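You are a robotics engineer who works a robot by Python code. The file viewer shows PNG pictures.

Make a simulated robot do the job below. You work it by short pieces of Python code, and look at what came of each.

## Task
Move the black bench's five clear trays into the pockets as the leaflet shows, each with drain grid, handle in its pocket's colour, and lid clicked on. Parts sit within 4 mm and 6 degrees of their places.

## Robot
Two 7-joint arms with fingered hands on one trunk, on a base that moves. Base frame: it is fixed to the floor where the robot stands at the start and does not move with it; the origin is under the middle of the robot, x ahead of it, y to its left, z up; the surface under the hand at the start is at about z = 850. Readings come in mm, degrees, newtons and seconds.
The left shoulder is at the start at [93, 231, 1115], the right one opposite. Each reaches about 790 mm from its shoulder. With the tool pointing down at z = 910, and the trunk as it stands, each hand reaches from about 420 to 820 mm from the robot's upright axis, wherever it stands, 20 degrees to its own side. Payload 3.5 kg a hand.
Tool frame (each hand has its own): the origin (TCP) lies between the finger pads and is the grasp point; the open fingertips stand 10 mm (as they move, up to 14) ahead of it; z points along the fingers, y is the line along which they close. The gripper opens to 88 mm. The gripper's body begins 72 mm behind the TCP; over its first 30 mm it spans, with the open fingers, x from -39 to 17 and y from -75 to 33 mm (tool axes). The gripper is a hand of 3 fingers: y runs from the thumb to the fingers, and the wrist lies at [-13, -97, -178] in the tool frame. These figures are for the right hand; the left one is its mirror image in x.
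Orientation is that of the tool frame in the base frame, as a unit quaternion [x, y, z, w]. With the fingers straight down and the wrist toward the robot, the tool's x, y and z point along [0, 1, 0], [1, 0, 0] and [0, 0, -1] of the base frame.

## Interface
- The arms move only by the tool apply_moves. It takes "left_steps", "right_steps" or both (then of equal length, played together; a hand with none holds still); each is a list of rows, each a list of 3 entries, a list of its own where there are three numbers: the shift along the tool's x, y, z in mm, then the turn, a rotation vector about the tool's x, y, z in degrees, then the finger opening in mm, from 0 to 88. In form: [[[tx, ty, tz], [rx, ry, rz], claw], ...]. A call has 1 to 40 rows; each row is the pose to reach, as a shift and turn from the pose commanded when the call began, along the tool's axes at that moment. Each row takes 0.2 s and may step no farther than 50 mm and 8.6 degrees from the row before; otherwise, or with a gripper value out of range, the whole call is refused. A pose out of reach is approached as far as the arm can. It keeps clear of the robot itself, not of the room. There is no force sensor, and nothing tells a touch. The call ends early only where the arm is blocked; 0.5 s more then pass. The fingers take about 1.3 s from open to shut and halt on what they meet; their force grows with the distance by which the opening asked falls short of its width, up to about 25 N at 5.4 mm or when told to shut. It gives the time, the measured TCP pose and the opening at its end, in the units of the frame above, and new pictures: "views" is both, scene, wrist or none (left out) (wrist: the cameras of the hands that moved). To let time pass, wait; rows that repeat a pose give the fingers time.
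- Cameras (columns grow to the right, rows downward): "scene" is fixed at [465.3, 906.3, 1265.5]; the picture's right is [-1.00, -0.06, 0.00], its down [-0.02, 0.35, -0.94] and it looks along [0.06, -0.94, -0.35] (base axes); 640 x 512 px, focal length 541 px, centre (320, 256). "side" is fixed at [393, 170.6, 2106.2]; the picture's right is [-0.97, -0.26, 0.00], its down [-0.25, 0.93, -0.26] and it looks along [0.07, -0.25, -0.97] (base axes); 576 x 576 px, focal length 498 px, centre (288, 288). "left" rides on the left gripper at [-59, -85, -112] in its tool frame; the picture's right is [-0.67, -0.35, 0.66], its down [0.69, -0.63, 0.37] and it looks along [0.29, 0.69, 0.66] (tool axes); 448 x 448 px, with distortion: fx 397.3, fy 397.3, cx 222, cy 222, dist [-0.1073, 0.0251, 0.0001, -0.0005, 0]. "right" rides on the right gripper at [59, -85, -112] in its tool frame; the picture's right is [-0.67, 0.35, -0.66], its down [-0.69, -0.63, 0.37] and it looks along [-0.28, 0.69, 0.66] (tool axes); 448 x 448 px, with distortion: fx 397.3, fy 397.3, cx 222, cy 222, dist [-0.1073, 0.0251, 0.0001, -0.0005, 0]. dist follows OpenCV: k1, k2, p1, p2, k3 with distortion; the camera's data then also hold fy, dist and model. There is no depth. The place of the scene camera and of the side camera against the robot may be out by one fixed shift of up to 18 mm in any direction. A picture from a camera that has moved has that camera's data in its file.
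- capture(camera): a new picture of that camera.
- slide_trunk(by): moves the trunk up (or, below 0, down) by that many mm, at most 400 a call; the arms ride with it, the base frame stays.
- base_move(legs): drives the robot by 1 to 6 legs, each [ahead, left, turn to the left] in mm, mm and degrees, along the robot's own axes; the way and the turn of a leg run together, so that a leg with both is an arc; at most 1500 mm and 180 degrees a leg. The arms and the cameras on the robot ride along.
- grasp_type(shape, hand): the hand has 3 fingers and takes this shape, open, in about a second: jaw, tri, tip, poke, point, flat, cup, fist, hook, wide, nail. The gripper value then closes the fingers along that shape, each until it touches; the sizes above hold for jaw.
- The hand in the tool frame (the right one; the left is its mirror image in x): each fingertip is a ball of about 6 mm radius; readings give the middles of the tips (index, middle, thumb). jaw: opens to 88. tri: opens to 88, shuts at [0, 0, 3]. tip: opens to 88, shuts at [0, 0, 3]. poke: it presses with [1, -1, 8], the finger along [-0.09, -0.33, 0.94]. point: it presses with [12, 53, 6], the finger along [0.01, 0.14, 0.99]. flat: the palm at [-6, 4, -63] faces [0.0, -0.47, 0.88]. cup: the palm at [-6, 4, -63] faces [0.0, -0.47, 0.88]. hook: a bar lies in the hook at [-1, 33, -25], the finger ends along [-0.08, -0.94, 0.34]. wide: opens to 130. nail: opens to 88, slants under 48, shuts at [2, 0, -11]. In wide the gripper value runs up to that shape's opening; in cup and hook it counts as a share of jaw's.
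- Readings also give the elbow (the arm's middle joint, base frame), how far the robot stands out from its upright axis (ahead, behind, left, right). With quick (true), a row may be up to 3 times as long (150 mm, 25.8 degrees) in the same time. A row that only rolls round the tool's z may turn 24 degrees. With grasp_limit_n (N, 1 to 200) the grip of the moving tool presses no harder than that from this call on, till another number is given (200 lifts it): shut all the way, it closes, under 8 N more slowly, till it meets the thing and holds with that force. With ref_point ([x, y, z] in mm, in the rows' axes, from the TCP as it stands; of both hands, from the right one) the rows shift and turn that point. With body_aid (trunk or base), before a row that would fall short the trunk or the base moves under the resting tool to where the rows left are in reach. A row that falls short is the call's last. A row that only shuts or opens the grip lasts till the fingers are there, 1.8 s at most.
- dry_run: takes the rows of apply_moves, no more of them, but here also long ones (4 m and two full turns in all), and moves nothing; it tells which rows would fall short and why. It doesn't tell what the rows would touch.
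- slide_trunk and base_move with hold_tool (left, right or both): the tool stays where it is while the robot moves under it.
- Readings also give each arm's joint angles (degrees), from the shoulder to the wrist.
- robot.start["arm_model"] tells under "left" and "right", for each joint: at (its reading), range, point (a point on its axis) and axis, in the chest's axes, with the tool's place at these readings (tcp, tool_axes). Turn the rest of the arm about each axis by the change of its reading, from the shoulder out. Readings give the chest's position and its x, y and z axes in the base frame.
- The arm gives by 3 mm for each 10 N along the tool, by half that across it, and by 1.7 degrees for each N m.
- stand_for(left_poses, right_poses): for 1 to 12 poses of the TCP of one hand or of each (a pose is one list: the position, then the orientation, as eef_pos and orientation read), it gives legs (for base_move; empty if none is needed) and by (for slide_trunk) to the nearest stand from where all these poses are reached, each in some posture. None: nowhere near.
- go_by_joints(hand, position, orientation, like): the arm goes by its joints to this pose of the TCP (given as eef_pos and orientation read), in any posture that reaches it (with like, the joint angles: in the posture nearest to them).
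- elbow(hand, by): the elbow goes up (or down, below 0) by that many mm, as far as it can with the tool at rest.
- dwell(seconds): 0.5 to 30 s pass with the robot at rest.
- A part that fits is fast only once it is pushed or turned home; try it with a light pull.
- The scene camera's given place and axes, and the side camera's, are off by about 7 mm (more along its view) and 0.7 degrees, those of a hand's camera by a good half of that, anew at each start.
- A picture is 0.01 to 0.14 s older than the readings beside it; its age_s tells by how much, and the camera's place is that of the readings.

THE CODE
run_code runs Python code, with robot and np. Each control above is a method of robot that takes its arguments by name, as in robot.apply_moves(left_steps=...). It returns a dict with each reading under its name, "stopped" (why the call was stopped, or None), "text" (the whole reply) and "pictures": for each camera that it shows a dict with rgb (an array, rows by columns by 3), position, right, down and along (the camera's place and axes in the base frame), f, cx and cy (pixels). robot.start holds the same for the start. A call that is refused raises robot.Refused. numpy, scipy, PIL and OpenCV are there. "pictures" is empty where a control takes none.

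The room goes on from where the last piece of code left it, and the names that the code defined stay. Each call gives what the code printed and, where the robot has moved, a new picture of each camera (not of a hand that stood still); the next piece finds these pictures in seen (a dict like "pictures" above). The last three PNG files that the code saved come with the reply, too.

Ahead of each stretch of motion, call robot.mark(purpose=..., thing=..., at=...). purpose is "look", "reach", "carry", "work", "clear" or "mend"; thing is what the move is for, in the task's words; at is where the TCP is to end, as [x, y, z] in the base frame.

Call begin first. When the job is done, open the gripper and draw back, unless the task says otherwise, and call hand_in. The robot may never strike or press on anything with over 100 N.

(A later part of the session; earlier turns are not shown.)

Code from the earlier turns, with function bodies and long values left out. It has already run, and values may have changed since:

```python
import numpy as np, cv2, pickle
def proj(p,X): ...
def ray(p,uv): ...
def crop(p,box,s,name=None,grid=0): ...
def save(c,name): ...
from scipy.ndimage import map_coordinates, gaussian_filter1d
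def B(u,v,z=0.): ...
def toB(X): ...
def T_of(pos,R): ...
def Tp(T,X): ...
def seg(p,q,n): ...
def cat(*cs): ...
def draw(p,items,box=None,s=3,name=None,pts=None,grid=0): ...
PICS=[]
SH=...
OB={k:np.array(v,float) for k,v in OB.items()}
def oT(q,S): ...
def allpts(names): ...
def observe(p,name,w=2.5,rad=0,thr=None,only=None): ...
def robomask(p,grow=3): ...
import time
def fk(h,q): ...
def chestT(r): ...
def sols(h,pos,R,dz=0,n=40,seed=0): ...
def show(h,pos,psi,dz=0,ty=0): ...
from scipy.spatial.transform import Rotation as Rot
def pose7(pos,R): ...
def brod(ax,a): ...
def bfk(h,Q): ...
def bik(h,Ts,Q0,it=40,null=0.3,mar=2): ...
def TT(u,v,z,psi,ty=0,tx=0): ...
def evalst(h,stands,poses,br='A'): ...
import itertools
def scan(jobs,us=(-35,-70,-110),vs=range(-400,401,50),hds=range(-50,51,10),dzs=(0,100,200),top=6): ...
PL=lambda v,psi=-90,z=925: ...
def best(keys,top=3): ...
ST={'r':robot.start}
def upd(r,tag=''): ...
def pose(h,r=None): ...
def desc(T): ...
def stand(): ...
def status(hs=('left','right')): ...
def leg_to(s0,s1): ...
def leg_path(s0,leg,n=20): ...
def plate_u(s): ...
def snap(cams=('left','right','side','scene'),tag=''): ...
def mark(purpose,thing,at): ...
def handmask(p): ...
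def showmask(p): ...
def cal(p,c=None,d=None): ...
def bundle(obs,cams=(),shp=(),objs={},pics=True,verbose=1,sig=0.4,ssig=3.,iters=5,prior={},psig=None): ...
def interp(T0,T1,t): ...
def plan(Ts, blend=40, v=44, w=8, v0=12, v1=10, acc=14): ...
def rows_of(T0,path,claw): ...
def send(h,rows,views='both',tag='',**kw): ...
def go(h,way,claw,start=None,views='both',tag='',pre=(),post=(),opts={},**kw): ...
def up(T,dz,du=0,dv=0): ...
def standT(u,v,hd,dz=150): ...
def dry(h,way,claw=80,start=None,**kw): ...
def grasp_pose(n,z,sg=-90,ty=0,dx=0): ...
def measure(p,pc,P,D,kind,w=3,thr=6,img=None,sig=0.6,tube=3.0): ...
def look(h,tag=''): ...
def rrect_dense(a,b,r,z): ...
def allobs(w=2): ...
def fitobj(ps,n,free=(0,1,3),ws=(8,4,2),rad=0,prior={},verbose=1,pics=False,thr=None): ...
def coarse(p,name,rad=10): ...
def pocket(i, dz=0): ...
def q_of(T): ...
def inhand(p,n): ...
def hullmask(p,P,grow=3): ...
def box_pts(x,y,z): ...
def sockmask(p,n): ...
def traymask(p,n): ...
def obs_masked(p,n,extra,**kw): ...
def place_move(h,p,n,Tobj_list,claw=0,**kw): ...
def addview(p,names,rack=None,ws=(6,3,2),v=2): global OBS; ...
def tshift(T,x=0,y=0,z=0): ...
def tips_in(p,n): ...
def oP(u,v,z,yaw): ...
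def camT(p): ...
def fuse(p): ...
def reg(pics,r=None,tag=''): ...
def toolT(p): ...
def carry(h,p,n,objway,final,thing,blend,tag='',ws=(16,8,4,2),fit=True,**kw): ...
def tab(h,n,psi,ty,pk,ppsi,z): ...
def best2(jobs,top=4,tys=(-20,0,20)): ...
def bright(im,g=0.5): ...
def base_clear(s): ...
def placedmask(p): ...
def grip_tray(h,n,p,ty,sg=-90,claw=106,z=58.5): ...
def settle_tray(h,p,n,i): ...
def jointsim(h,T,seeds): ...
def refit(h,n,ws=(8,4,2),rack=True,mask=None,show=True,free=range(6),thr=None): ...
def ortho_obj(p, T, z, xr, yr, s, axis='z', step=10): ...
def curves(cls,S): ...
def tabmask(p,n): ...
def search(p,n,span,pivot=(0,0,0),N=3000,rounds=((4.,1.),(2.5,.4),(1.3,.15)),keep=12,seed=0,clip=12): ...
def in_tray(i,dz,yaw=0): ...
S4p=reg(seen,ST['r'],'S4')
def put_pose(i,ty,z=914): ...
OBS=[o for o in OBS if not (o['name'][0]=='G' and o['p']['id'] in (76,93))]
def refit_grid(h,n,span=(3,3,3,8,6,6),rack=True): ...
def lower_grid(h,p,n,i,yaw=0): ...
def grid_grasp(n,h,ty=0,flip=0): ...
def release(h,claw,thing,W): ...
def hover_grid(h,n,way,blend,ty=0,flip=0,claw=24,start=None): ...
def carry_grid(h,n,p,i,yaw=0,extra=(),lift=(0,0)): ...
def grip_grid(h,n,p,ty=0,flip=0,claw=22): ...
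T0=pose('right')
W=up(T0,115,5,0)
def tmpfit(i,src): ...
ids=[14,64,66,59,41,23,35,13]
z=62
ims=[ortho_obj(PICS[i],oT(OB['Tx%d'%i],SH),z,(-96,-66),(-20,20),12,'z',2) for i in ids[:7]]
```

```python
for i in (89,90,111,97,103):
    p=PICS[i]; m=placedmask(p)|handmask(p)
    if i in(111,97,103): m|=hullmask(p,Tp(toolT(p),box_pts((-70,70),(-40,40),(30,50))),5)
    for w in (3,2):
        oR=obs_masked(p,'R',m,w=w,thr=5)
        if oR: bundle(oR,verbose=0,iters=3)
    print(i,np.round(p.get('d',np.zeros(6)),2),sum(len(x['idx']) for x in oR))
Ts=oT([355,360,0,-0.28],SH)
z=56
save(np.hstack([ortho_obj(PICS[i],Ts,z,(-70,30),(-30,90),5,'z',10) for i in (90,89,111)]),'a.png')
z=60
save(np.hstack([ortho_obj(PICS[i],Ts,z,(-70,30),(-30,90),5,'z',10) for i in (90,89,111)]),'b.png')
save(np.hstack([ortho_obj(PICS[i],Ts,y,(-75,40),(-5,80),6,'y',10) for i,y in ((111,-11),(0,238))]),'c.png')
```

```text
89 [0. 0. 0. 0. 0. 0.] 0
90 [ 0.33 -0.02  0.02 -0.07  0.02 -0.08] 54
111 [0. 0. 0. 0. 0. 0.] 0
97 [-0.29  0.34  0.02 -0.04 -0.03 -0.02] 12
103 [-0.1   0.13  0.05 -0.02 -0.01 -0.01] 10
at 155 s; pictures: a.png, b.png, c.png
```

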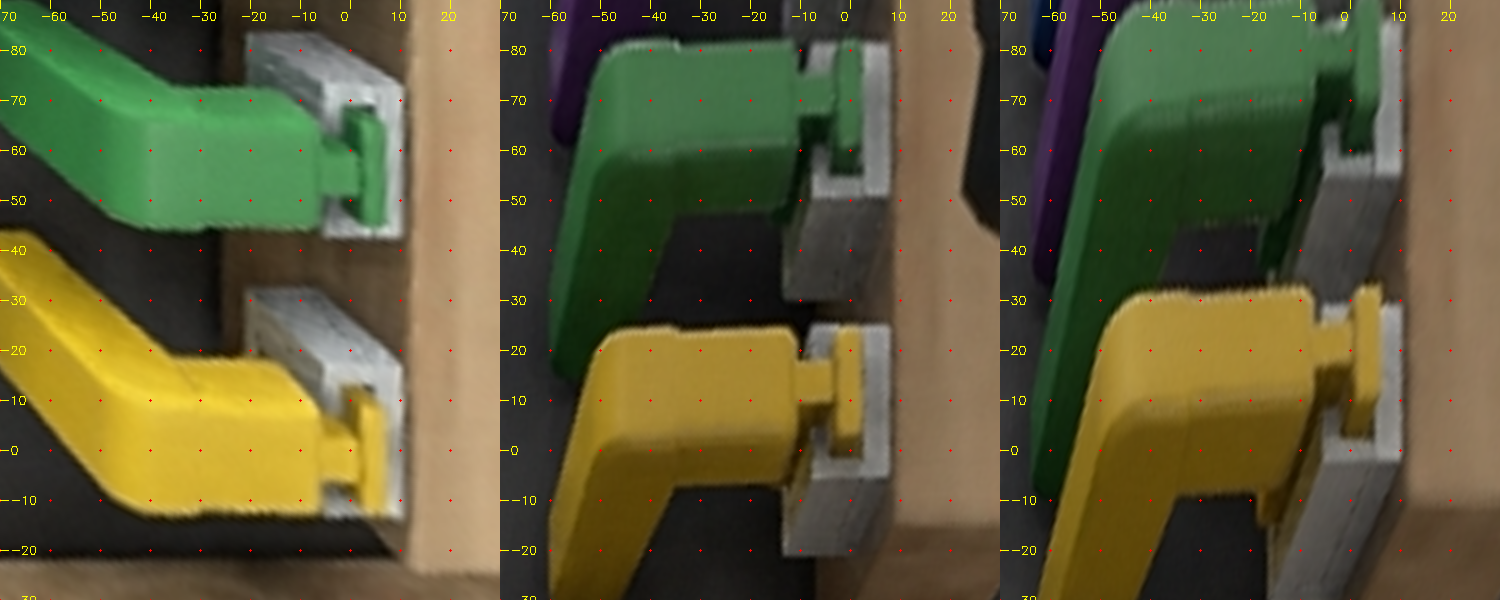

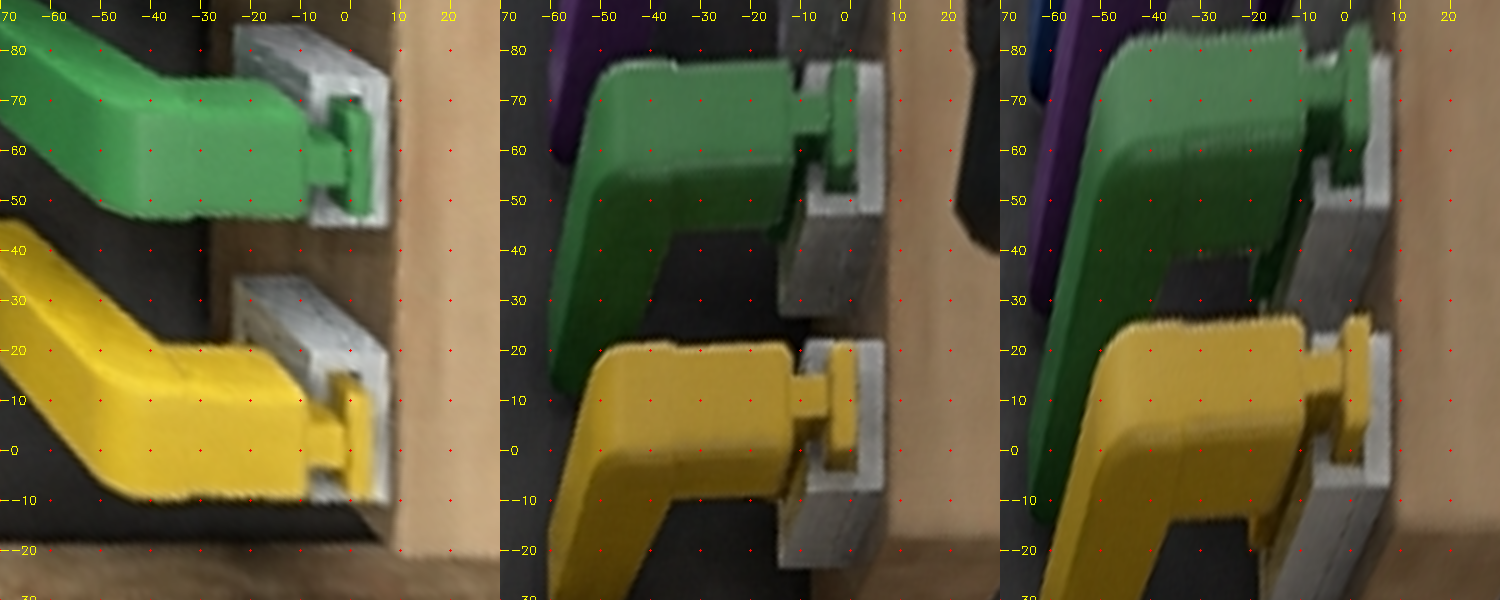

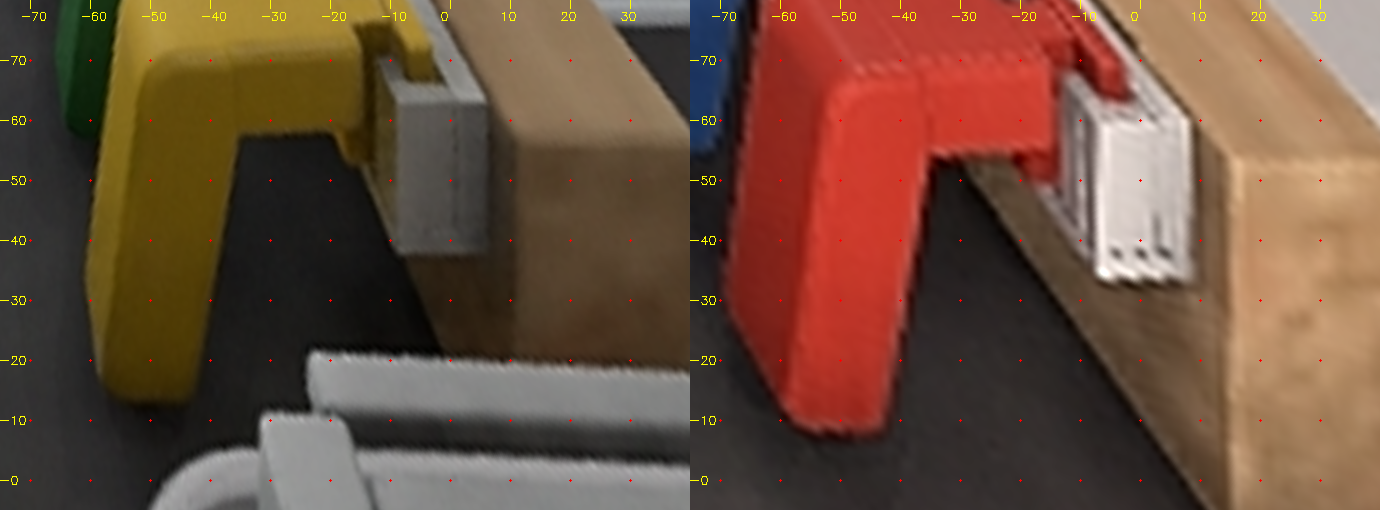

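```python
t=time.time()
stands=list(itertools.product((-40,-60,-80,-100,-120),range(-50,151,25),range(-30,16,10),(150,)))
jl=[TT(330,365,911,-90),TT(330,365,1000,-90),TT(330,586,911,-90),TT(330,586,990,-90),TT(253,226,929,-90),TT(253,226,1010,-90),TT(253,6,929,-90),TT(253,116,1010,-90),TT(253,-214,929,-90),TT(253,-214,1000,-90),
    TT(493,492,866,-90),TT(569,343,866,3),TT(360,226,955,-90),TT(360,116,955,-90)]
jr=[TT(250,-490,893,0),TT(250,-490,1000,0),TT(359,-104,914,90),TT(359,-104,1010,90),TT(531,-259,866,0)]
m=np.concatenate([evalst('left',stands,jl)[1],evalst('right',stands,jr)[1]],1)
for name,idx in (('all',list(range(19))),('handles+G5',list(range(10))+[14,15,16,17])):
    o=np.argsort(-m[:,idx].min(1)); print(name)
    for i in o[:6]: print(stands[i],np.round(m[i]).astype(int))
print(time.time()-t)
```

```text
all
(-60, 125, -10, 150) [35 28 28 17 13  6 33 12 12 17 29 69 33 38 64 55 48 37 44]
(-60, 100, -10, 150) [37 30 27 15 13  6 30 10 19 23  9 69 33 36 57 48 50 40 48]
(-60, 150, -10, 150) [33 26 30 19 14  6 38 15  5 11 38 69 33 41 69 61 46 35 39]
(-80, 150, -10, 150) [37 30 30 20 17 10 41 19  3 10 18 66 38 46 68 64 46 35 20]
(-40, 150, -10, 150) [29 21 29 19 10  2 35 11  6 11 47 63 29 36 65 58 46 35 50]
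(-40, 75, -10, 150) [35 28 25 13  9  2 23  4 24 27 21 64 28 30 49 40 52 43 60]
handles+G5
(-120, 50, -10, 150) [40 29 27 17 26 19 34 19 28 32 -1 47 48 49 56 47 49 43 -1]
(-120, 75, -10, 150) [42 31 32 17 25 19 37 20 23 27 -1 48 48 50 61 52 51 42 -1]
(-80, 50, 0, 150) [41 30 34 17 25 19 35 20 17 21 -1 47 48 49 44 35 51 44 63]
(-120, 100, -10, 150) [44 34 30 18 25 18 41 22 16 21 -1 49 48 51 67 58 50 40 -1]
(-100, 50, 0, 150) [41 30 15 20 29 23 39 24 16 20 -1 34 48 55 47 38 54 44 54]
(-60, 50, 0, 150) [41 30 30 14 21 14 31 15 17 21 -1 57 43 44 42 32 46 38 69]
6.066892385482788
at 155 s; pictures: none, as the robot has not moved
```

```python
S5=(-85,50,-3); lg=leg_to(stand(),S5); print(lg)
mark('reach','drain grid',B(250,-490,893))
r=upd(robot.base_move(legs=[lg])); status()
G=grid_grasp('G5','right',0,180); T0=pose('right')
way=[up(G,110,10,45)]
r=dry('right',way+[G,up(G,115),up(put_pose(3,0),105),put_pose(3,0)],22,blend=[45,0,30,20])
```

```text
[-30.419638521106396, 52.19221223436082, -32.8]
t 157.6 stand [-84.8  45.2  -2.9] chest [-70.3, 81.0, 1249.6] trunk [-325.0, 130.0]
left uvz [ 432.8  303.5 1073.2] psi -100.22 zaxis [-0.002 -0.    -1.   ] gap 93.6 q [72.9, 66.9, -66.5, 73.9, 156.6, -95.3, -51.1] elbow [ 190.  487. 1265.]
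right uvz [ 260.7 -168.5 1023.5] psi 57.04 zaxis [-0.175  0.154 -0.973] gap 21.4 q [18.8, 51.9, -8.9, 124.1, 114.8, -97.9, 19.6] elbow [  27. -428. 1075.]
dry 29 rows: every row is in reach
at 158 s; pictures: scene, right, left, side
```

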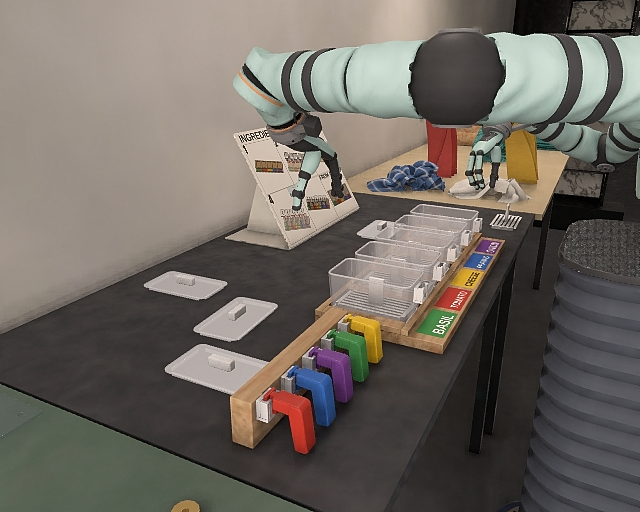

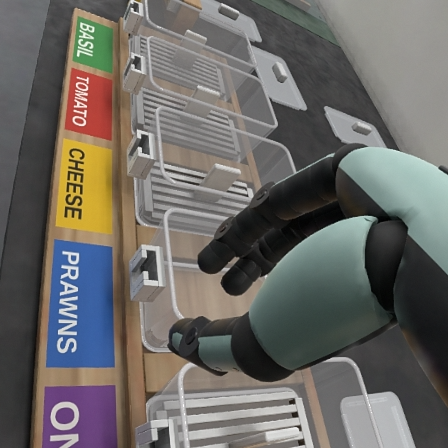

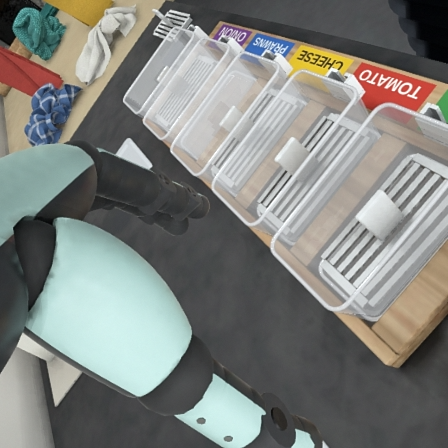

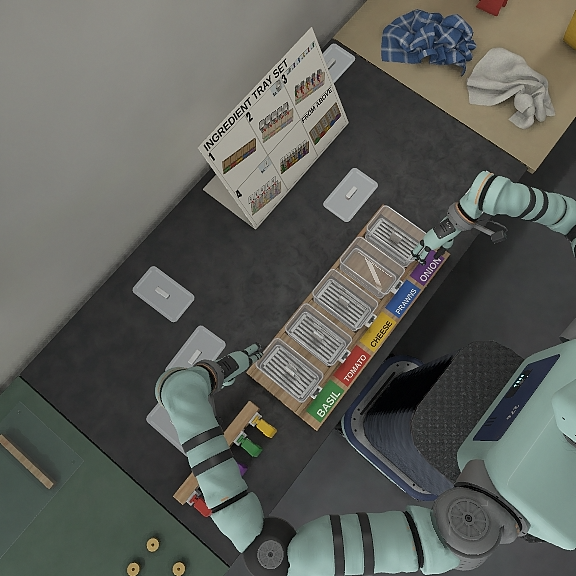

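```python
S5p=reg(seen,ST['r'],'S5')
for k in('left','right'):
    p=S5p[k]; p['mask']=handmask(p)
    for w in (3,2):
        oR=obs_masked(p,'R',placedmask(p),w=w,thr=5)
        if oR: bundle(oR,verbose=0,iters=3)
    print(k,np.round(p['d'],2))
S5p['side']['mask']=robomask(S5p['side'],4)
def fit_tray(ps,i,ws=(3,2),verbose=0):
    n='Tp%d'%i; OB[n][2]=SH['rh']; OB[n][4:]=0
    for w in ws:
        o=[x for p in ps for x in observe(p,n,w=w if p['cam'] in('left','right') else 1.5,only=['rim'])]
        bundle(o,objs={n:[0,1,3]},pics=False,verbose=verbose,iters=3)
    print(n,np.round(OB[n][[0,1,3]],2),'off',np.round((OB[n]-q_of(pocket(i)))[[0,1,3]],2),sum(len(x['idx']) for x in o))
for i in range(5): fit_tray([S5p['left'],S5p['right'],S5p['side']],i)
pr=hover_grid('right','G5',way,[45],0,180,claw=22)
if pr is not None and np.linalg.norm(OB['G5'][:2]-[249,-490])<5: pr=grip_grid('right','G5',pr,0,180)
```

```text
left [-0.54  0.25  0.09 -0.01 -0.07  0.03]
right [ 0.43  0.71 -0.28  0.01  0.03 -0.01]
Tp0 [360.95 227.2   -0.33] off [ 0.01  1.61 -0.04] 137
Tp1 [359.   117.24  -0.57] off [-1.39  1.59 -0.29] 162
Tp2 [361.02   7.25  -0.53] off [ 1.16  1.53 -0.24] 143
Tp3 [ 359.29 -103.2    -0.32] off [-0.02  1.01 -0.04] 124
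Tp4 [ 357.18 -213.25   -0.51] off [-1.59  0.9  -0.23] 106
dry 13 rows: every row is in reach
12 rows; end uvz [ 247.3 -489.4  931.4] psi -1.25 zaxis [-0.001 -0.002 -1.   ] gap 21.4 | err [-2.2  0.6  0.1] 0.14 deg q [-12.  47.  26. 106.  81. -81.  13.]
ri129:n80,0.49
G5 [ 248.36 -490.87    0.     89.64    0.      0.  ] [0.03 0.08 0.05]
6 rows; end uvz [ 250.7 -488.9  893. ] psi -1.25 zaxis [ 0.002  0.003 -1.   ] gap 1.7 | err [ 1.3  0.5 -0.3] 0.26 deg q [-11.  42.  24. 101.  76. -77.   7.]
162.7 [[4.8, 7.8, 2.4], [-8.8, 6.2, 3.9], [0.1, -8.4, 1.9]]
G5h [ 249.26 -490.75    1.09   84.74    1.08   -0.07] points 86
tips in part [[6.7, -7.8, 40.4], [-7.0, -7.2, 38.9], [0.9, 8.1, 40.6]]
at 163 s; pictures: scene, right, side, a.png
```

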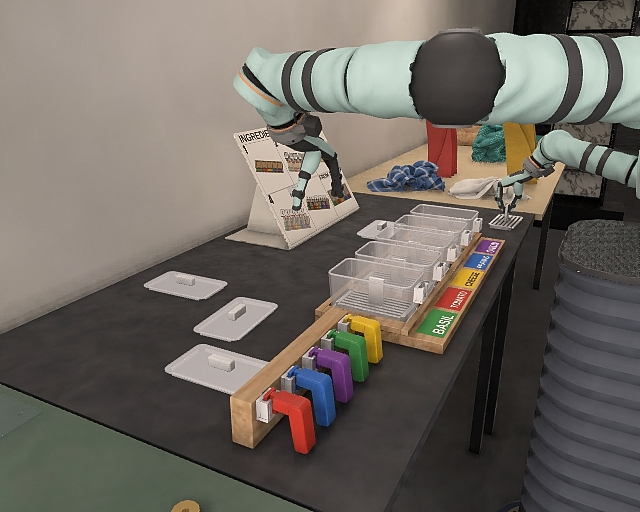

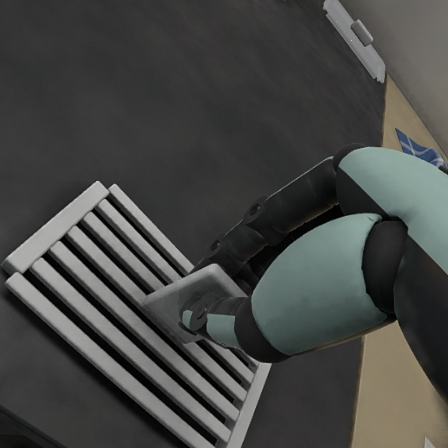

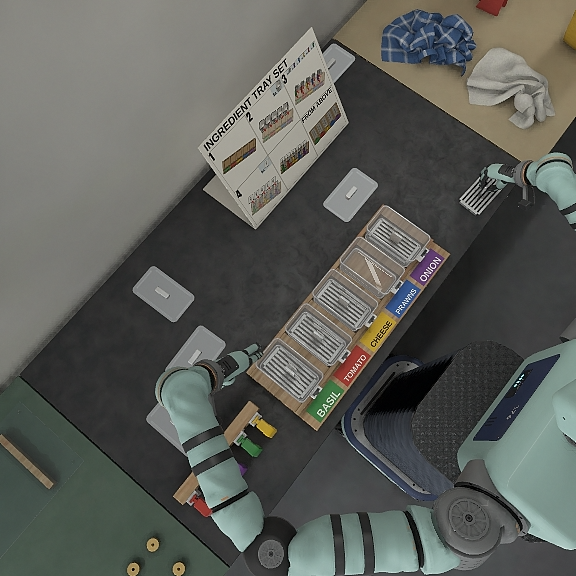

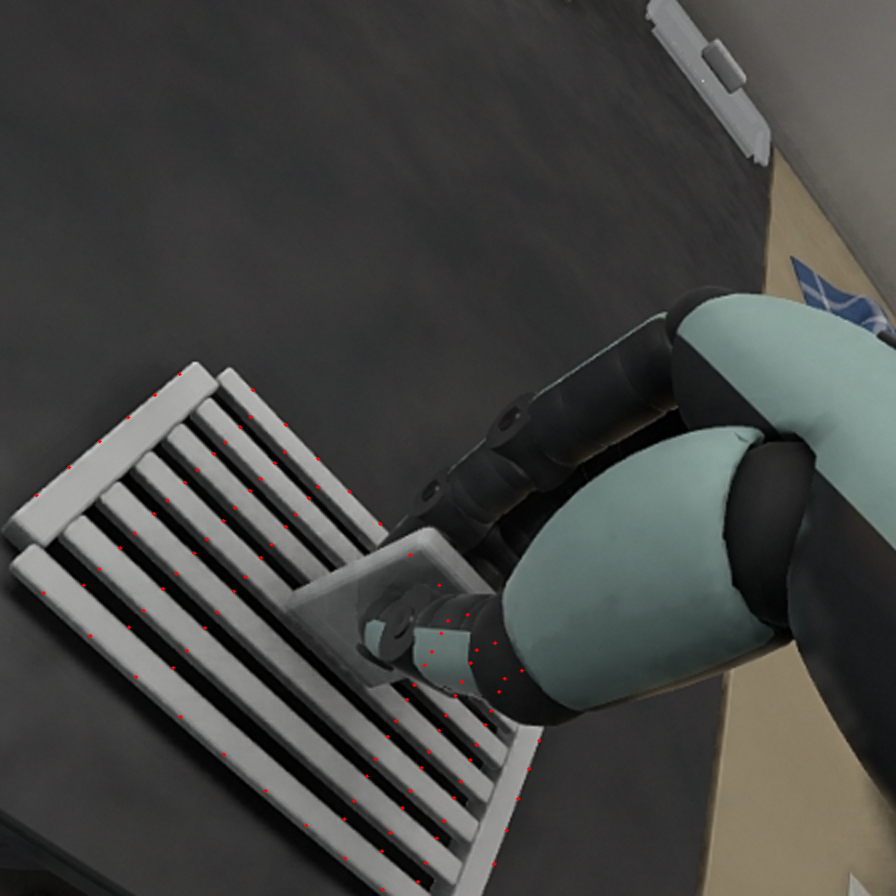

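```python
print(np.round(toB(ST['r']['right_elbow'])))
pr=carry_grid('right','G5h',pr,3,180,lift=(5,10)); print(np.round(toB(ST['r']['right_elbow'])))
```

```text
[-121. -404. 1034.]
dry 18 rows: every row is in reach
17 rows; end uvz [ 357.  -103.3  989.9] psi 93.46 zaxis [-0.004  0.016 -1.   ] gap 0.0 | err [-0.9 -0.4 -2. ] 0.36 deg q [  41.   36.  -25.   96.  117. -109.  -16.]
G5h [ 360.   -105.07   98.23  179.77    1.47   -1.15] points 75
tips in part [[7.7, -6.2, 40.3], [-6.5, -6.6, 39.4], [1.9, 8.4, 40.5]]
goal [ 359.29 -103.2    21.18  179.68    0.      0.  ]
[ 141. -342. 1076.]
at 167 s; pictures: scene, right, side, a.png
```

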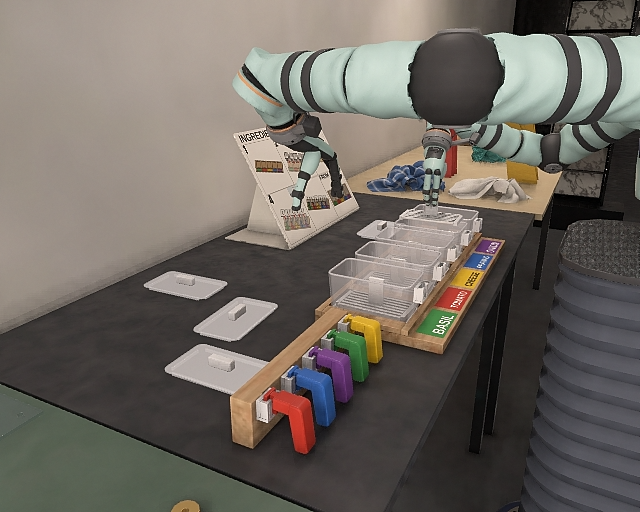

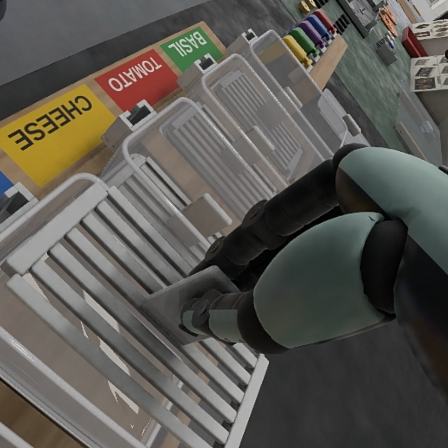

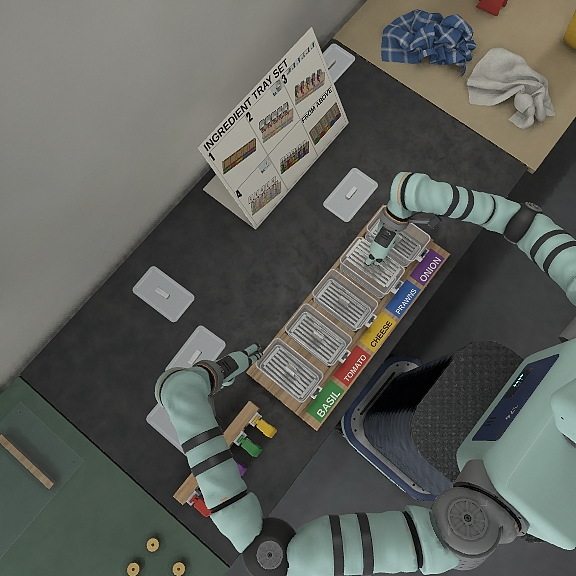

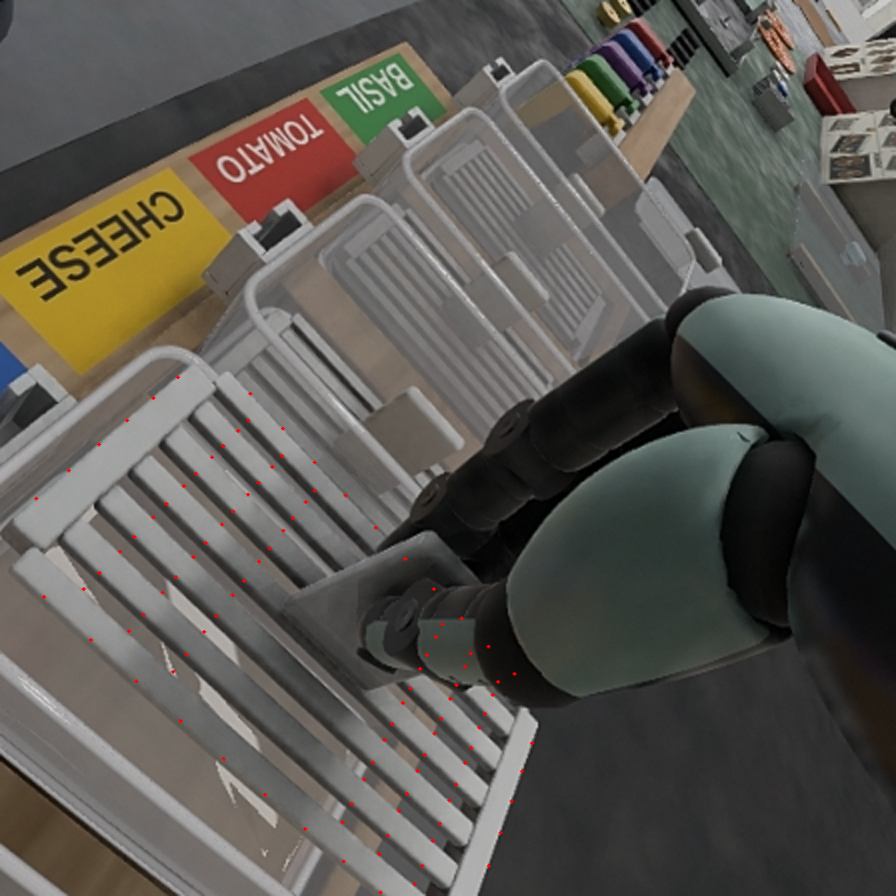

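```python
pr=lower_grid('right',pr,'G5h',3,180); print(np.round(toB(ST['r']['right_elbow'])))
```

```text
6 rows; end uvz [ 354.8 -102.1  914.2] psi 93.60 zaxis [ 0.016  0.045 -0.999] gap 0.0 | err [-2.1  1.1  1. ] 0.31 deg q [  33.   29.  -23.   90.  107. -104.  -30.]
G5h [ 358.54 -102.49   22.04  179.95    0.31   -0.12] points 64
tips in part [[8.0, -6.0, 40.0], [-6.7, -6.6, 39.9], [1.4, 7.5, 39.2]]
goal [ 359.29 -103.2    21.38  179.68    0.      0.  ]
[ 114. -320. 1036.]
at 169 s; pictures: scene, right, side, a.png
```

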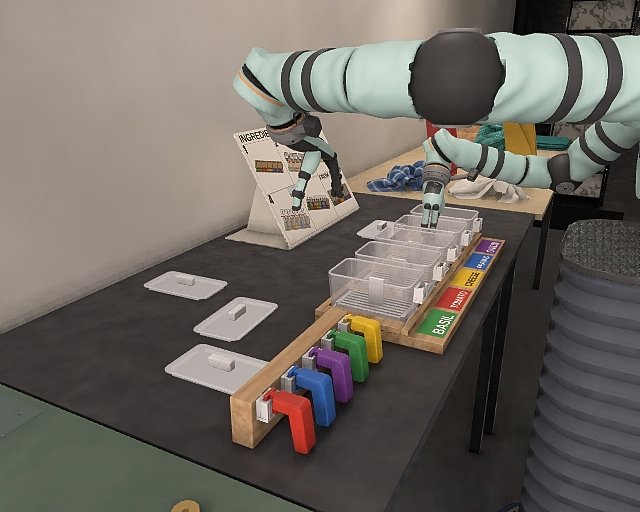

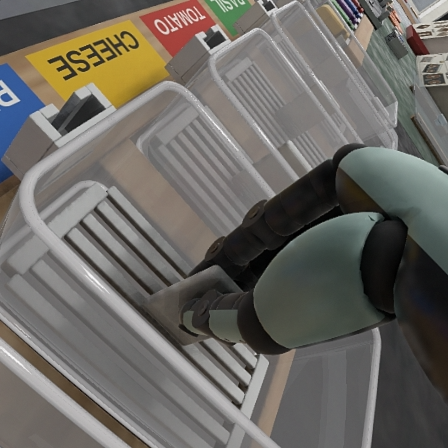

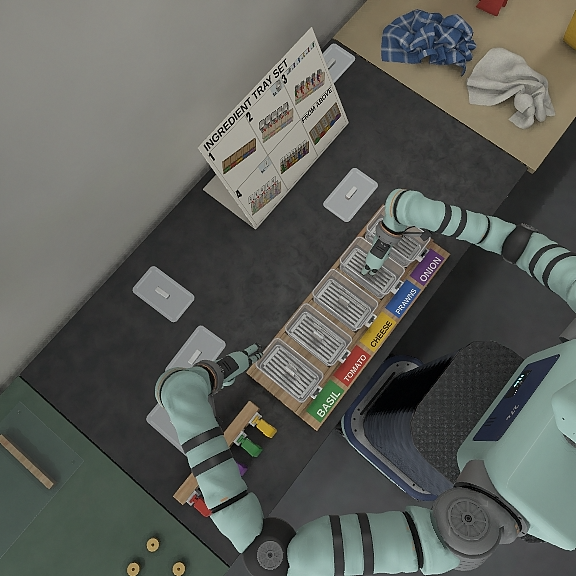

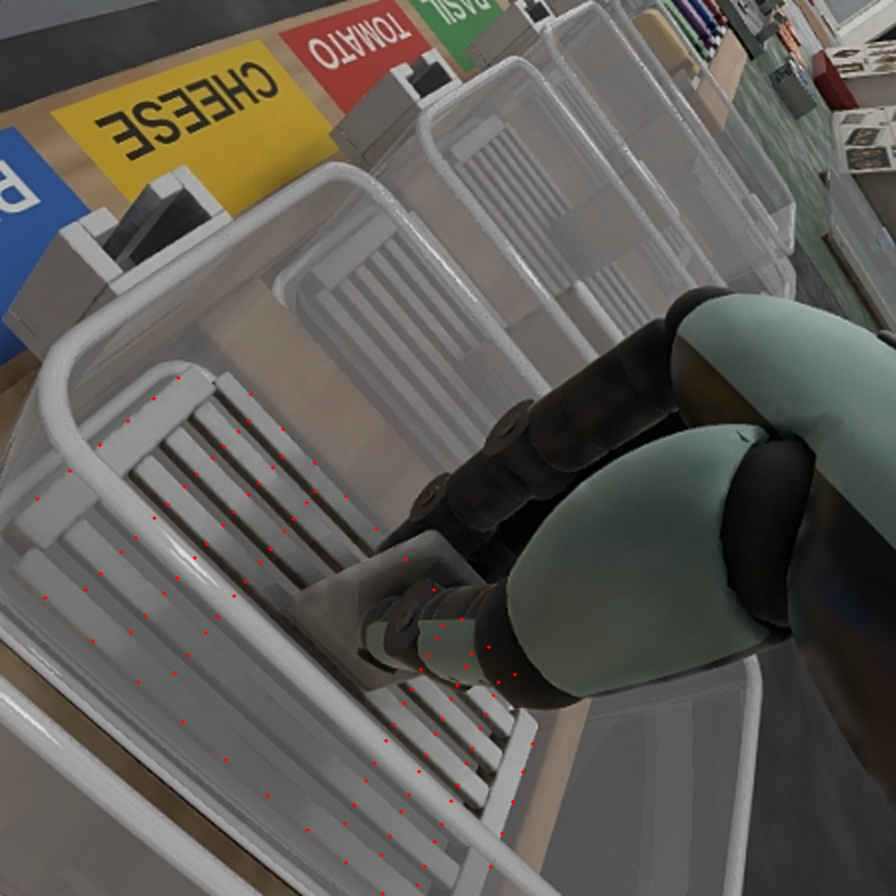

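```python
lib9 = r'''
HS=dict(hx=2.2,hy=9.7,hz=26.,nx=9.,ny=3.7,nz0=0.,px=13.,py=9.,pz0=2.,ax1=48.,ay=11.,az0=11.,az1=26.,ar=2.5,gx=-45.,gz=-4.,ga=8.,gy=11.5,gl=30.,gr=4.,gt=5.)
def hparts(S=None):
    S=HS if S is None else S; I=np.eye(3)
    def bx(x0,x1,hy,z0,z1,r): return (np.array([(x0+x1)/2,0,(z0+z1)/2]),I,np.array([abs(x1-x0)/2,hy,abs(z1-z0)/2]),r)
    return [bx(-S['hx'],S['hx'],S['hy'],0,S['hz'],.9),bx(-S['nx']-1,0,S['ny'],S['nz0'],S['hz'],.6),bx(-S['px'],-S['nx'],S['py'],S['pz0'],S['hz']-2,1.),
            bx(-S['ax1'],-S['nx'],S['ay'],S['az0'],S['az1'],S['ar']),
            (np.array([S['gx'],0,S['gz']]),Rot.from_euler('y',S['gt'],degrees=True).as_matrix(),np.array([S['ga'],S['gy'],S['gl']]),S['gr'])]
def sdf_parts(X,parts):
    out=[]
    for c,R,h,r in parts:
        q=abs((X-c)@R)-(h-r); out.append(np.linalg.norm(np.maximum(q,0),axis=-1)+np.minimum(q.max(-1),0)-r)
    return np.stack(out,-1)
def ray_dist(o,d,T,parts,cen=(-25,0,5),half=55,detail=False):
    Ti=np.linalg.inv(T); o=Tp(Ti,o); d=d@Ti[:3,:3].T; t0=d@(np.array(cen)-o)
    best=None
    for k,part in enumerate(parts):
        a=t0-half; b=t0+half; g=.381966; f=lambda t:sdf_parts(o+d*t[:,None],[part])[:,0]
        for _ in range(22):
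            m1=a+(b-a)*g; m2=b-(b-a)*g; l=f(m1)<f(m2); b=np.where(l,m2,b); a=np.where(l,a,m1)
        t=(a+b)/2; v=f(t)
        if best is None: best=[v,t,np.zeros(len(v),int)]
        else:
            m=v<best[0]; best=[np.where(m,v,best[0]),np.where(m,t,best[1]),np.where(m,k,best[2])]
    return (best[0],o+d*best[1][:,None],best[2]) if detail else best[0]
HUE={'y':(17,32),'g':(50,80),'p':(130,160),'b':(100,120),'r':(172,186)}
def colmask(p,c,smin=85):
    hsv=cv2.cvtColor(cv2.GaussianBlur(p['rgb'],(0,0),.6),cv2.COLOR_RGB2HSV); H=hsv[...,0].astype(int); lo,hi=HUE[c]
    if c=='r': H=np.where(H<20,H+180,H)
    if c=='y': smin=150
    return (H>=lo)&(H<=hi)&(hsv[...,1]>smin)&(hsv[...,2]>25)
def hrender(p,T,parts,pad=12,step=1):
    pc=cal(p); P=np.concatenate([c+box_pts((-h[0],h[0]),(-h[1],h[1]),(-h[2],h[2]))@R.T for c,R,h,r in parts]); uv=proj(pc,Tp(T,P)); H,W=p['rgb'].shape[:2]
    x0,y0=np.clip(uv.min(0)-pad,0,[W-2,H-2]).astype(int); x1,y1=np.clip(uv.max(0)+pad,[x0+2,y0+2],[W,H]).astype(int)
    U,V=np.meshgrid(np.arange(x0,x1,step),np.arange(y0,y1,step)); d=ray(pc,np.stack([U,V],-1).reshape(-1,2))
    return ray_dist(pc['position'],d,T,parts).reshape(U.shape),(x0,y0,x1,y1)
def hcontour(p,T,parts,step=2):
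    from scipy.ndimage import sobel
    D,(x0,y0,x1,y1)=hrender(p,T,parts,step=step); cs,_=cv2.findContours((D<0).astype(np.uint8),cv2.RETR_LIST,cv2.CHAIN_APPROX_NONE)
    if not cs: return np.zeros((0,2)),np.zeros((0,2)),np.zeros((0,3)),np.zeros(0,int)
    uv=np.concatenate([c[:,0] for c in cs]).astype(float)*step+[x0,y0]; pc=cal(p); f=lambda u:ray_dist(pc['position'],ray(pc,u),T,parts)
    for _ in range(3):
        v=f(uv); g=np.stack([f(uv+[.3,0])-v,f(uv+[0,.3])-v],1)/.3; gn=np.linalg.norm(g,axis=1,keepdims=True)+1e-6
        uv=uv-np.clip(v[:,None]/gn,-2,2)*g/gn
    v,X,k=ray_dist(pc['position'],ray(pc,uv),T,parts,detail=True); H,W=p['rgb'].shape[:2]
    ok=(abs(v)<.1)&(uv[:,0]>5)&(uv[:,0]<W-6)&(uv[:,1]>5)&(uv[:,1]<H-6)
    return uv[ok],(g/gn)[ok],X[ok],k[ok]
def hobserve(p,T,c,parts,w=3,step=2,mask=None):
    # outline points of a coloured part: where its colour ends along the model's normals
    uv,n,X,k=hcontour(p,T,parts,step)
    if len(uv)==0: return dict(p=p,q=uv,X=X,k=k)
    s=np.arange(-w-4,w+4.01,.25); xy=uv[:,None]+n[:,None]*s[None,:,None]; a=p['rgb'].astype(np.float32)
    pr=np.stack([map_coordinates(a[...,i],[xy[...,1],xy[...,0]],order=1,mode='nearest') for i in range(3)],-1)
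    if ('cm',c) not in p: p['cm',c]=cv2.GaussianBlur(colmask(p,c).astype(np.float32),(0,0),.7)
    cm=map_coordinates(p['cm',c],[xy[...,1],xy[...,0]],order=1,mode='nearest'); ar=np.arange(len(uv))
    dm=-gaussian_filter1d(cm,4,axis=1,order=1)*4; dm[:,abs(s)>w]=0; i0=(dm*(1-.3*(s/w)**2)).argmax(1); ok=dm[ar,i0]>.15
    g=np.linalg.norm(gaussian_filter1d(pr,2.4,axis=1,order=1),axis=2)*4
    i=np.clip(np.where(abs(s[None]-s[i0][:,None])<=1.5,g,-1).argmax(1),1,len(s)-2); A,Bq,C=g[ar,i-1],g[ar,i],g[ar,i+1]; den=A-2*Bq+C
    off=.5*(A-C)/np.minimum(den,-1e-9); ok&=(abs(off)<1)&(Bq>9); q=uv+n*(s[i]+off*.25)[:,None]
    for m in (p.get('mask'),mask):
        if m is not None:
            ii=np.clip(np.round(q).astype(int),0,[m.shape[1]-1,m.shape[0]-1]); ok&=~m[ii[:,1],ii[:,0]]
    return dict(p=p,q=q[ok],X=X[ok],k=k[ok])
def hdraw(p,T,parts,name=None,s=5,pts=None,extra=(),pad=25,box=None):
    uv=hcontour(p,T,parts,1)[0][::2]; H,W=p['rgb'].shape[:2]
    x0,y0=np.maximum(uv.min(0)-pad,0).astype(int); x1,y1=np.minimum(uv.max(0)+pad,[W,H]).astype(int); box=box or (x0,y0,x1,y1); x0,y0=box[:2]
    c=draw(p,list(extra),box,s)
    for P,col in ((uv,(255,255,255)),(pts,(255,0,255))):
        if P is not None:
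            for u in P: cv2.circle(c,(int((u[0]-x0+.5)*s*16),int((u[1]-y0+.5)*s*16)),14,col,-1,cv2.LINE_AA,4)
    if name: save(c,name)
    return c
'''
open('lib9.py','w').write(lib9); exec(lib9)
HQ={c:np.array([354.3+.27*i,364.8+55.2*i,39.6,-.28,0,-3.]) for i,c in enumerate('ygpbr')}
def fitsz(ims):
    h=max(i.shape[0] for i in ims); return np.hstack([np.pad(i,((0,h-i.shape[0]),(0,0),(0,0))) for i in ims])
t=time.time()
save(fitsz([hdraw(PICS[i],oT(HQ[c],SH),hparts(),s=s,pad=10) for i,c,s in ((90,'p',5),(89,'y',5),(111,'y',4))]),'a.png'); print(time.time()-t)
```

```text
2.0145201683044434
at 169 s; pictures: a.png
```

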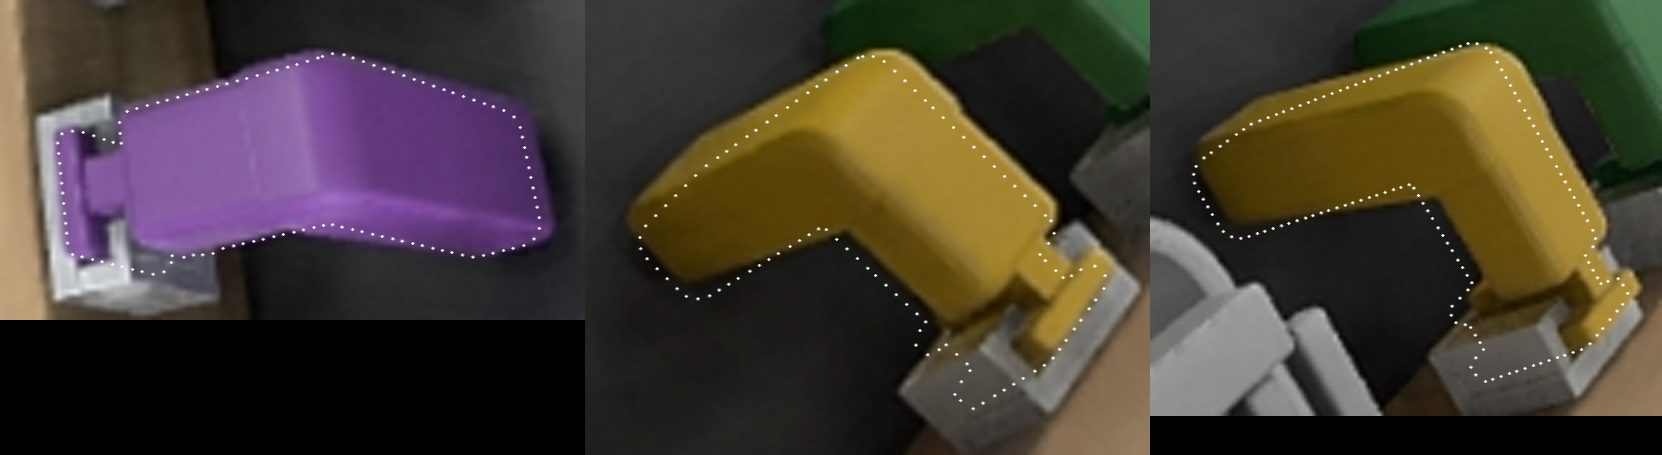

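```python
SK=dict(xb=8.6,xs=3.3,xl=-3.3,xf=-6.7,ys=11.1,yn=5.1,yo=14.8,zt=22.,zb=-3.6)
SOCK=T_of([-81.3,0,39.6],np.eye(3))   # slot floor centre in the tray's frame
def sock_boxes():
    k=SK; return [((k['xs'],k['xb']),(-k['yo'],k['yo']),(0,k['zt'])),((k['xf'],k['xs']),(k['ys'],k['yo']),(0,k['zt'])),((k['xf'],k['xs']),(-k['yo'],-k['ys']),(0,k['zt'])),
        ((k['xf'],k['xl']),(k['yn'],k['ys']),(0,k['zt'])),((k['xf'],k['xl']),(-k['ys'],-k['yn']),(0,k['zt'])),((k['xf'],k['xb']),(-k['yo'],k['yo']),(k['zb'],0))]
def hidden(o,X,T,boxes,grow=0.,eps=0.3):
    Ti=np.linalg.inv(T); o=Tp(Ti,o); X=Tp(Ti,X); d=X-o; L=np.linalg.norm(d,axis=1); hid=np.zeros(len(X),bool)
    for b in boxes:
        b=np.array(b,float); lo=(b[:,0]-grow-o)/(d+1e-12); hi=(b[:,1]+grow-o)/(d+1e-12); t0=np.minimum(lo,hi).max(1); t1=np.maximum(lo,hi).min(1)
        hid|=(t0<t1)&(t0<1-eps/L)
    return hid
def sock_curve(dy=0):
    k=SK; z=k['zt']; m=.9
    pts=[(k['xb'],-k['yo']),(k['xb'],k['yo']),(k['xf'],k['yo']),(k['xf'],k['yn']),(k['xl'],k['yn']),(k['xl'],k['ys']),(k['xs'],k['ys']),(k['xs'],-k['ys']),(k['xl'],-k['ys']),(k['xl'],-k['yn']),(k['xf'],-k['yn']),(k['xf'],-k['yo'])]
    L=[]
    for a,b in zip(pts,pts[1:]+pts[:1]):
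        a=np.array(a+(z,))+[0,dy,0]; b=np.array(b+(z,))+[0,dy,0]; l=np.linalg.norm(b-a); e=(b-a)/l*m; L.append(seg(a+e,b-e,max(1,int((l-2*m)/1.8))))
    return cat(*L)
SH['sp']=55.2
_curves2=curves
def curves(cls,S):
    if cls=='S': return {'top':(cat(*[sock_curve(i*S['sp']) for i in range(5)]),'in:b')}
    if cls=='K':   # a tray with its socket
        P,D=sock_curve(); c=_curves2('T',S); c['sock']=((Tp(SOCK,P),D),'in:b'); return c
    return _curves2(cls,S)
OB['S']=np.array([354.3,364.8,39.6,-.28,0,0])
def anycol(p,grow=2):
    m=np.zeros(p['rgb'].shape[:2],bool)
    for c in 'ygpbr': m|=colmask(p,c,130 if c=='r' else 85)
    return cv2.dilate(m.astype(np.uint8),np.ones((2*grow+1,2*grow+1),np.uint8))>0
hp=[PICS[i] for i in (90,89,111,97,2,103)]
for w in (3,2,1.5):
    oS=[x for p in hp for x in obs_masked(p,'S',anycol(p,1),w=w,thr=7)]
    oRR=[x for p in hp for x in obs_masked(p,'R',placedmask(p)|(hullmask(p,Tp(toolT(p),box_pts((-70,70),(-40,40),(30,50))),5) if p['id'] in(111,97,103) else False),w=2,thr=5) if p['id']!=2]
    bundle(oS+oRR+[o for o in OBS if o['p']['id']==2],shp=['sp'],objs={'S':[0,1,2,3]},verbose=2*(w==1.5))
save(fitsz([draw(PICS[90],allpts(['S']),(230,210,300,390),6),draw(PICS[89],allpts(['S']),(115,130,265,310),6)]),'a.png')
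```

```text
le90:n163,0.21 ri89:n175,0.14 ri111:n149,0.14 ri97:n173,0.15 le2:n381,0.16 ri103:n184,0.14
{'sp': 54.79} sd zb 
S [352.87 365.63  39.55  -0.26   0.     0.  ] [0.09 0.11 0.15 0.03]
 pic 90 left [ 0.32 -0.14  0.44 -0.07  0.02 -0.06]
 pic 89 right [ 0.18  0.14  0.76 -0.06 -0.05 -0.04]
 pic 111 right [-0.25 -0.31  0.09  0.01 -0.03 -0.  ]
 pic 97 right [-0.25  0.21 -0.01 -0.08 -0.04  0.  ]
 pic 2 left [-0.07 -0.4  -0.92  0.01  0.03 -0.03]
 pic 103 right [-0.03  0.14 -0.05  0.01 -0.01 -0.05]
at 169 s; pictures: a.png
```

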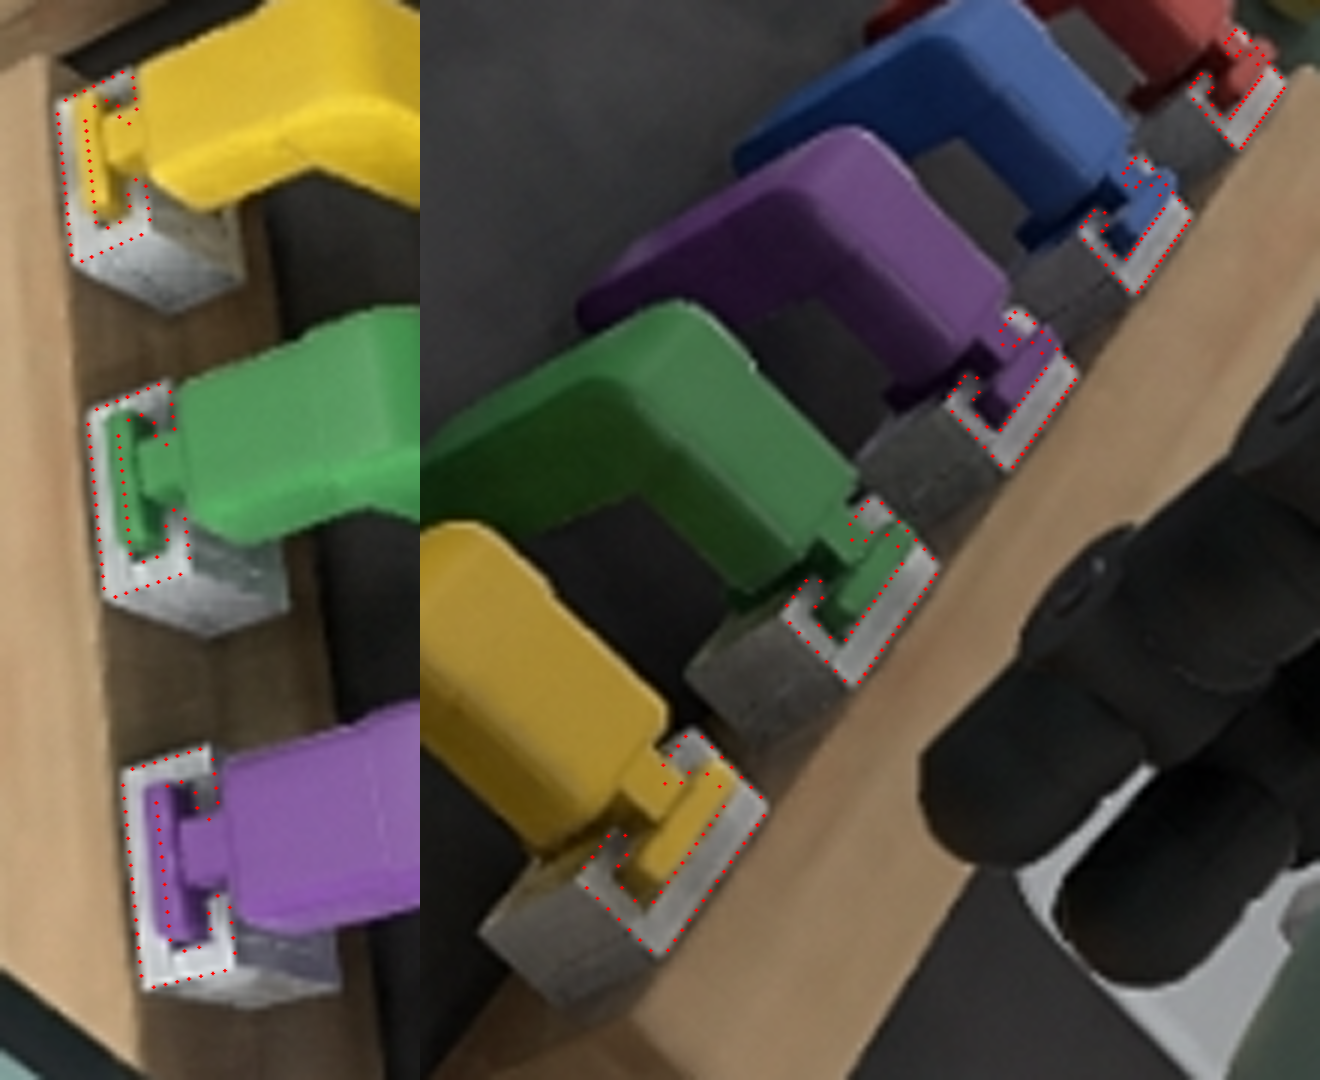

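```python
status()
import inspect
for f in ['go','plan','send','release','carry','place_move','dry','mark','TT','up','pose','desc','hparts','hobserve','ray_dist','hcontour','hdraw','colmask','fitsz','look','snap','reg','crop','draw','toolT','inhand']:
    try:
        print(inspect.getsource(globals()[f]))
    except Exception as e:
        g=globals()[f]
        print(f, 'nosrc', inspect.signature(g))
```

```text
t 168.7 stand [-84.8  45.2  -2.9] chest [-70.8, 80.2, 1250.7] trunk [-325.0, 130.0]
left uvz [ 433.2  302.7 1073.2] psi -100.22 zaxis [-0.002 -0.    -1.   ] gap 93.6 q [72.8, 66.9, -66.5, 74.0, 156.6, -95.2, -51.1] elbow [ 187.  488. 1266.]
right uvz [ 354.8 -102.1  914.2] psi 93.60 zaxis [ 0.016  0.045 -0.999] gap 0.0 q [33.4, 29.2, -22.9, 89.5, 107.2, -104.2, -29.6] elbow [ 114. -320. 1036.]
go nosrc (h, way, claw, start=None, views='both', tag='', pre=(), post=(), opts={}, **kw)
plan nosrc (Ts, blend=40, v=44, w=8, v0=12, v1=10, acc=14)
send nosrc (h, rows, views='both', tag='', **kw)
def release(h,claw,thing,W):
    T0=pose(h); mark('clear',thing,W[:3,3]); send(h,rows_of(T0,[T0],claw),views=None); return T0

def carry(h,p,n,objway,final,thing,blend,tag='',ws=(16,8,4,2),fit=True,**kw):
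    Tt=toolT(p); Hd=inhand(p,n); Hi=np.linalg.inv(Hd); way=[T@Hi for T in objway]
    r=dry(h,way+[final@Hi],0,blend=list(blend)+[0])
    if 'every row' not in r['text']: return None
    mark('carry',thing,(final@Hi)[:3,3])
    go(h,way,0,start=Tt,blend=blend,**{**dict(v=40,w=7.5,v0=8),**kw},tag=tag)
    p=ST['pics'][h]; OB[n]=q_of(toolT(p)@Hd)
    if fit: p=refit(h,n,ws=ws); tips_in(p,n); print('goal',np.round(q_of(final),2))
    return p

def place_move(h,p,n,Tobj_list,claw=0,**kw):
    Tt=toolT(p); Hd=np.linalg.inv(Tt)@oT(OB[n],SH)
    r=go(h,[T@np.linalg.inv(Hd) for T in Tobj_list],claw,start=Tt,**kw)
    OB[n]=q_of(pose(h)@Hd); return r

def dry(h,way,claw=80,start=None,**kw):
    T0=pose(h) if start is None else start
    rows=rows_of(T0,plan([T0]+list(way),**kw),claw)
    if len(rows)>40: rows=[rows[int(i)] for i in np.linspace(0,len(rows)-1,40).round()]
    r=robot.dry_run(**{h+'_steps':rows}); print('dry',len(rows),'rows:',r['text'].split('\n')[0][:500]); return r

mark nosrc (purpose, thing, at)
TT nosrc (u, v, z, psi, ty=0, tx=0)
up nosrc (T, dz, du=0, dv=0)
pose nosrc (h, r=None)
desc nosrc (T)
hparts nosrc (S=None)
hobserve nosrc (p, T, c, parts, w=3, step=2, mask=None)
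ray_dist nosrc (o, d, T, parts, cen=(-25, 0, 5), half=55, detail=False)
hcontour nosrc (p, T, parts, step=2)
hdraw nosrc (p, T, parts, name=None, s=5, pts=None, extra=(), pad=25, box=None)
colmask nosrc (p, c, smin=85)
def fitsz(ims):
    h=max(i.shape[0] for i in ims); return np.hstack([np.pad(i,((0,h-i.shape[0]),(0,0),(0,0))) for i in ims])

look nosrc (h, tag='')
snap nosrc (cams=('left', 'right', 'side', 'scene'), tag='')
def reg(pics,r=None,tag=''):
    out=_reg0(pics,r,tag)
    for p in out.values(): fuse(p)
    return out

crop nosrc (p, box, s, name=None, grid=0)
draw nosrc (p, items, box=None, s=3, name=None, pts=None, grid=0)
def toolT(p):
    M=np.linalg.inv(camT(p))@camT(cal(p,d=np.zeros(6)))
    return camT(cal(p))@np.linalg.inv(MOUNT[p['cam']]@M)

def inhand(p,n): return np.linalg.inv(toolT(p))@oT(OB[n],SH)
at 169 s; pictures: none, as the robot has not moved
```

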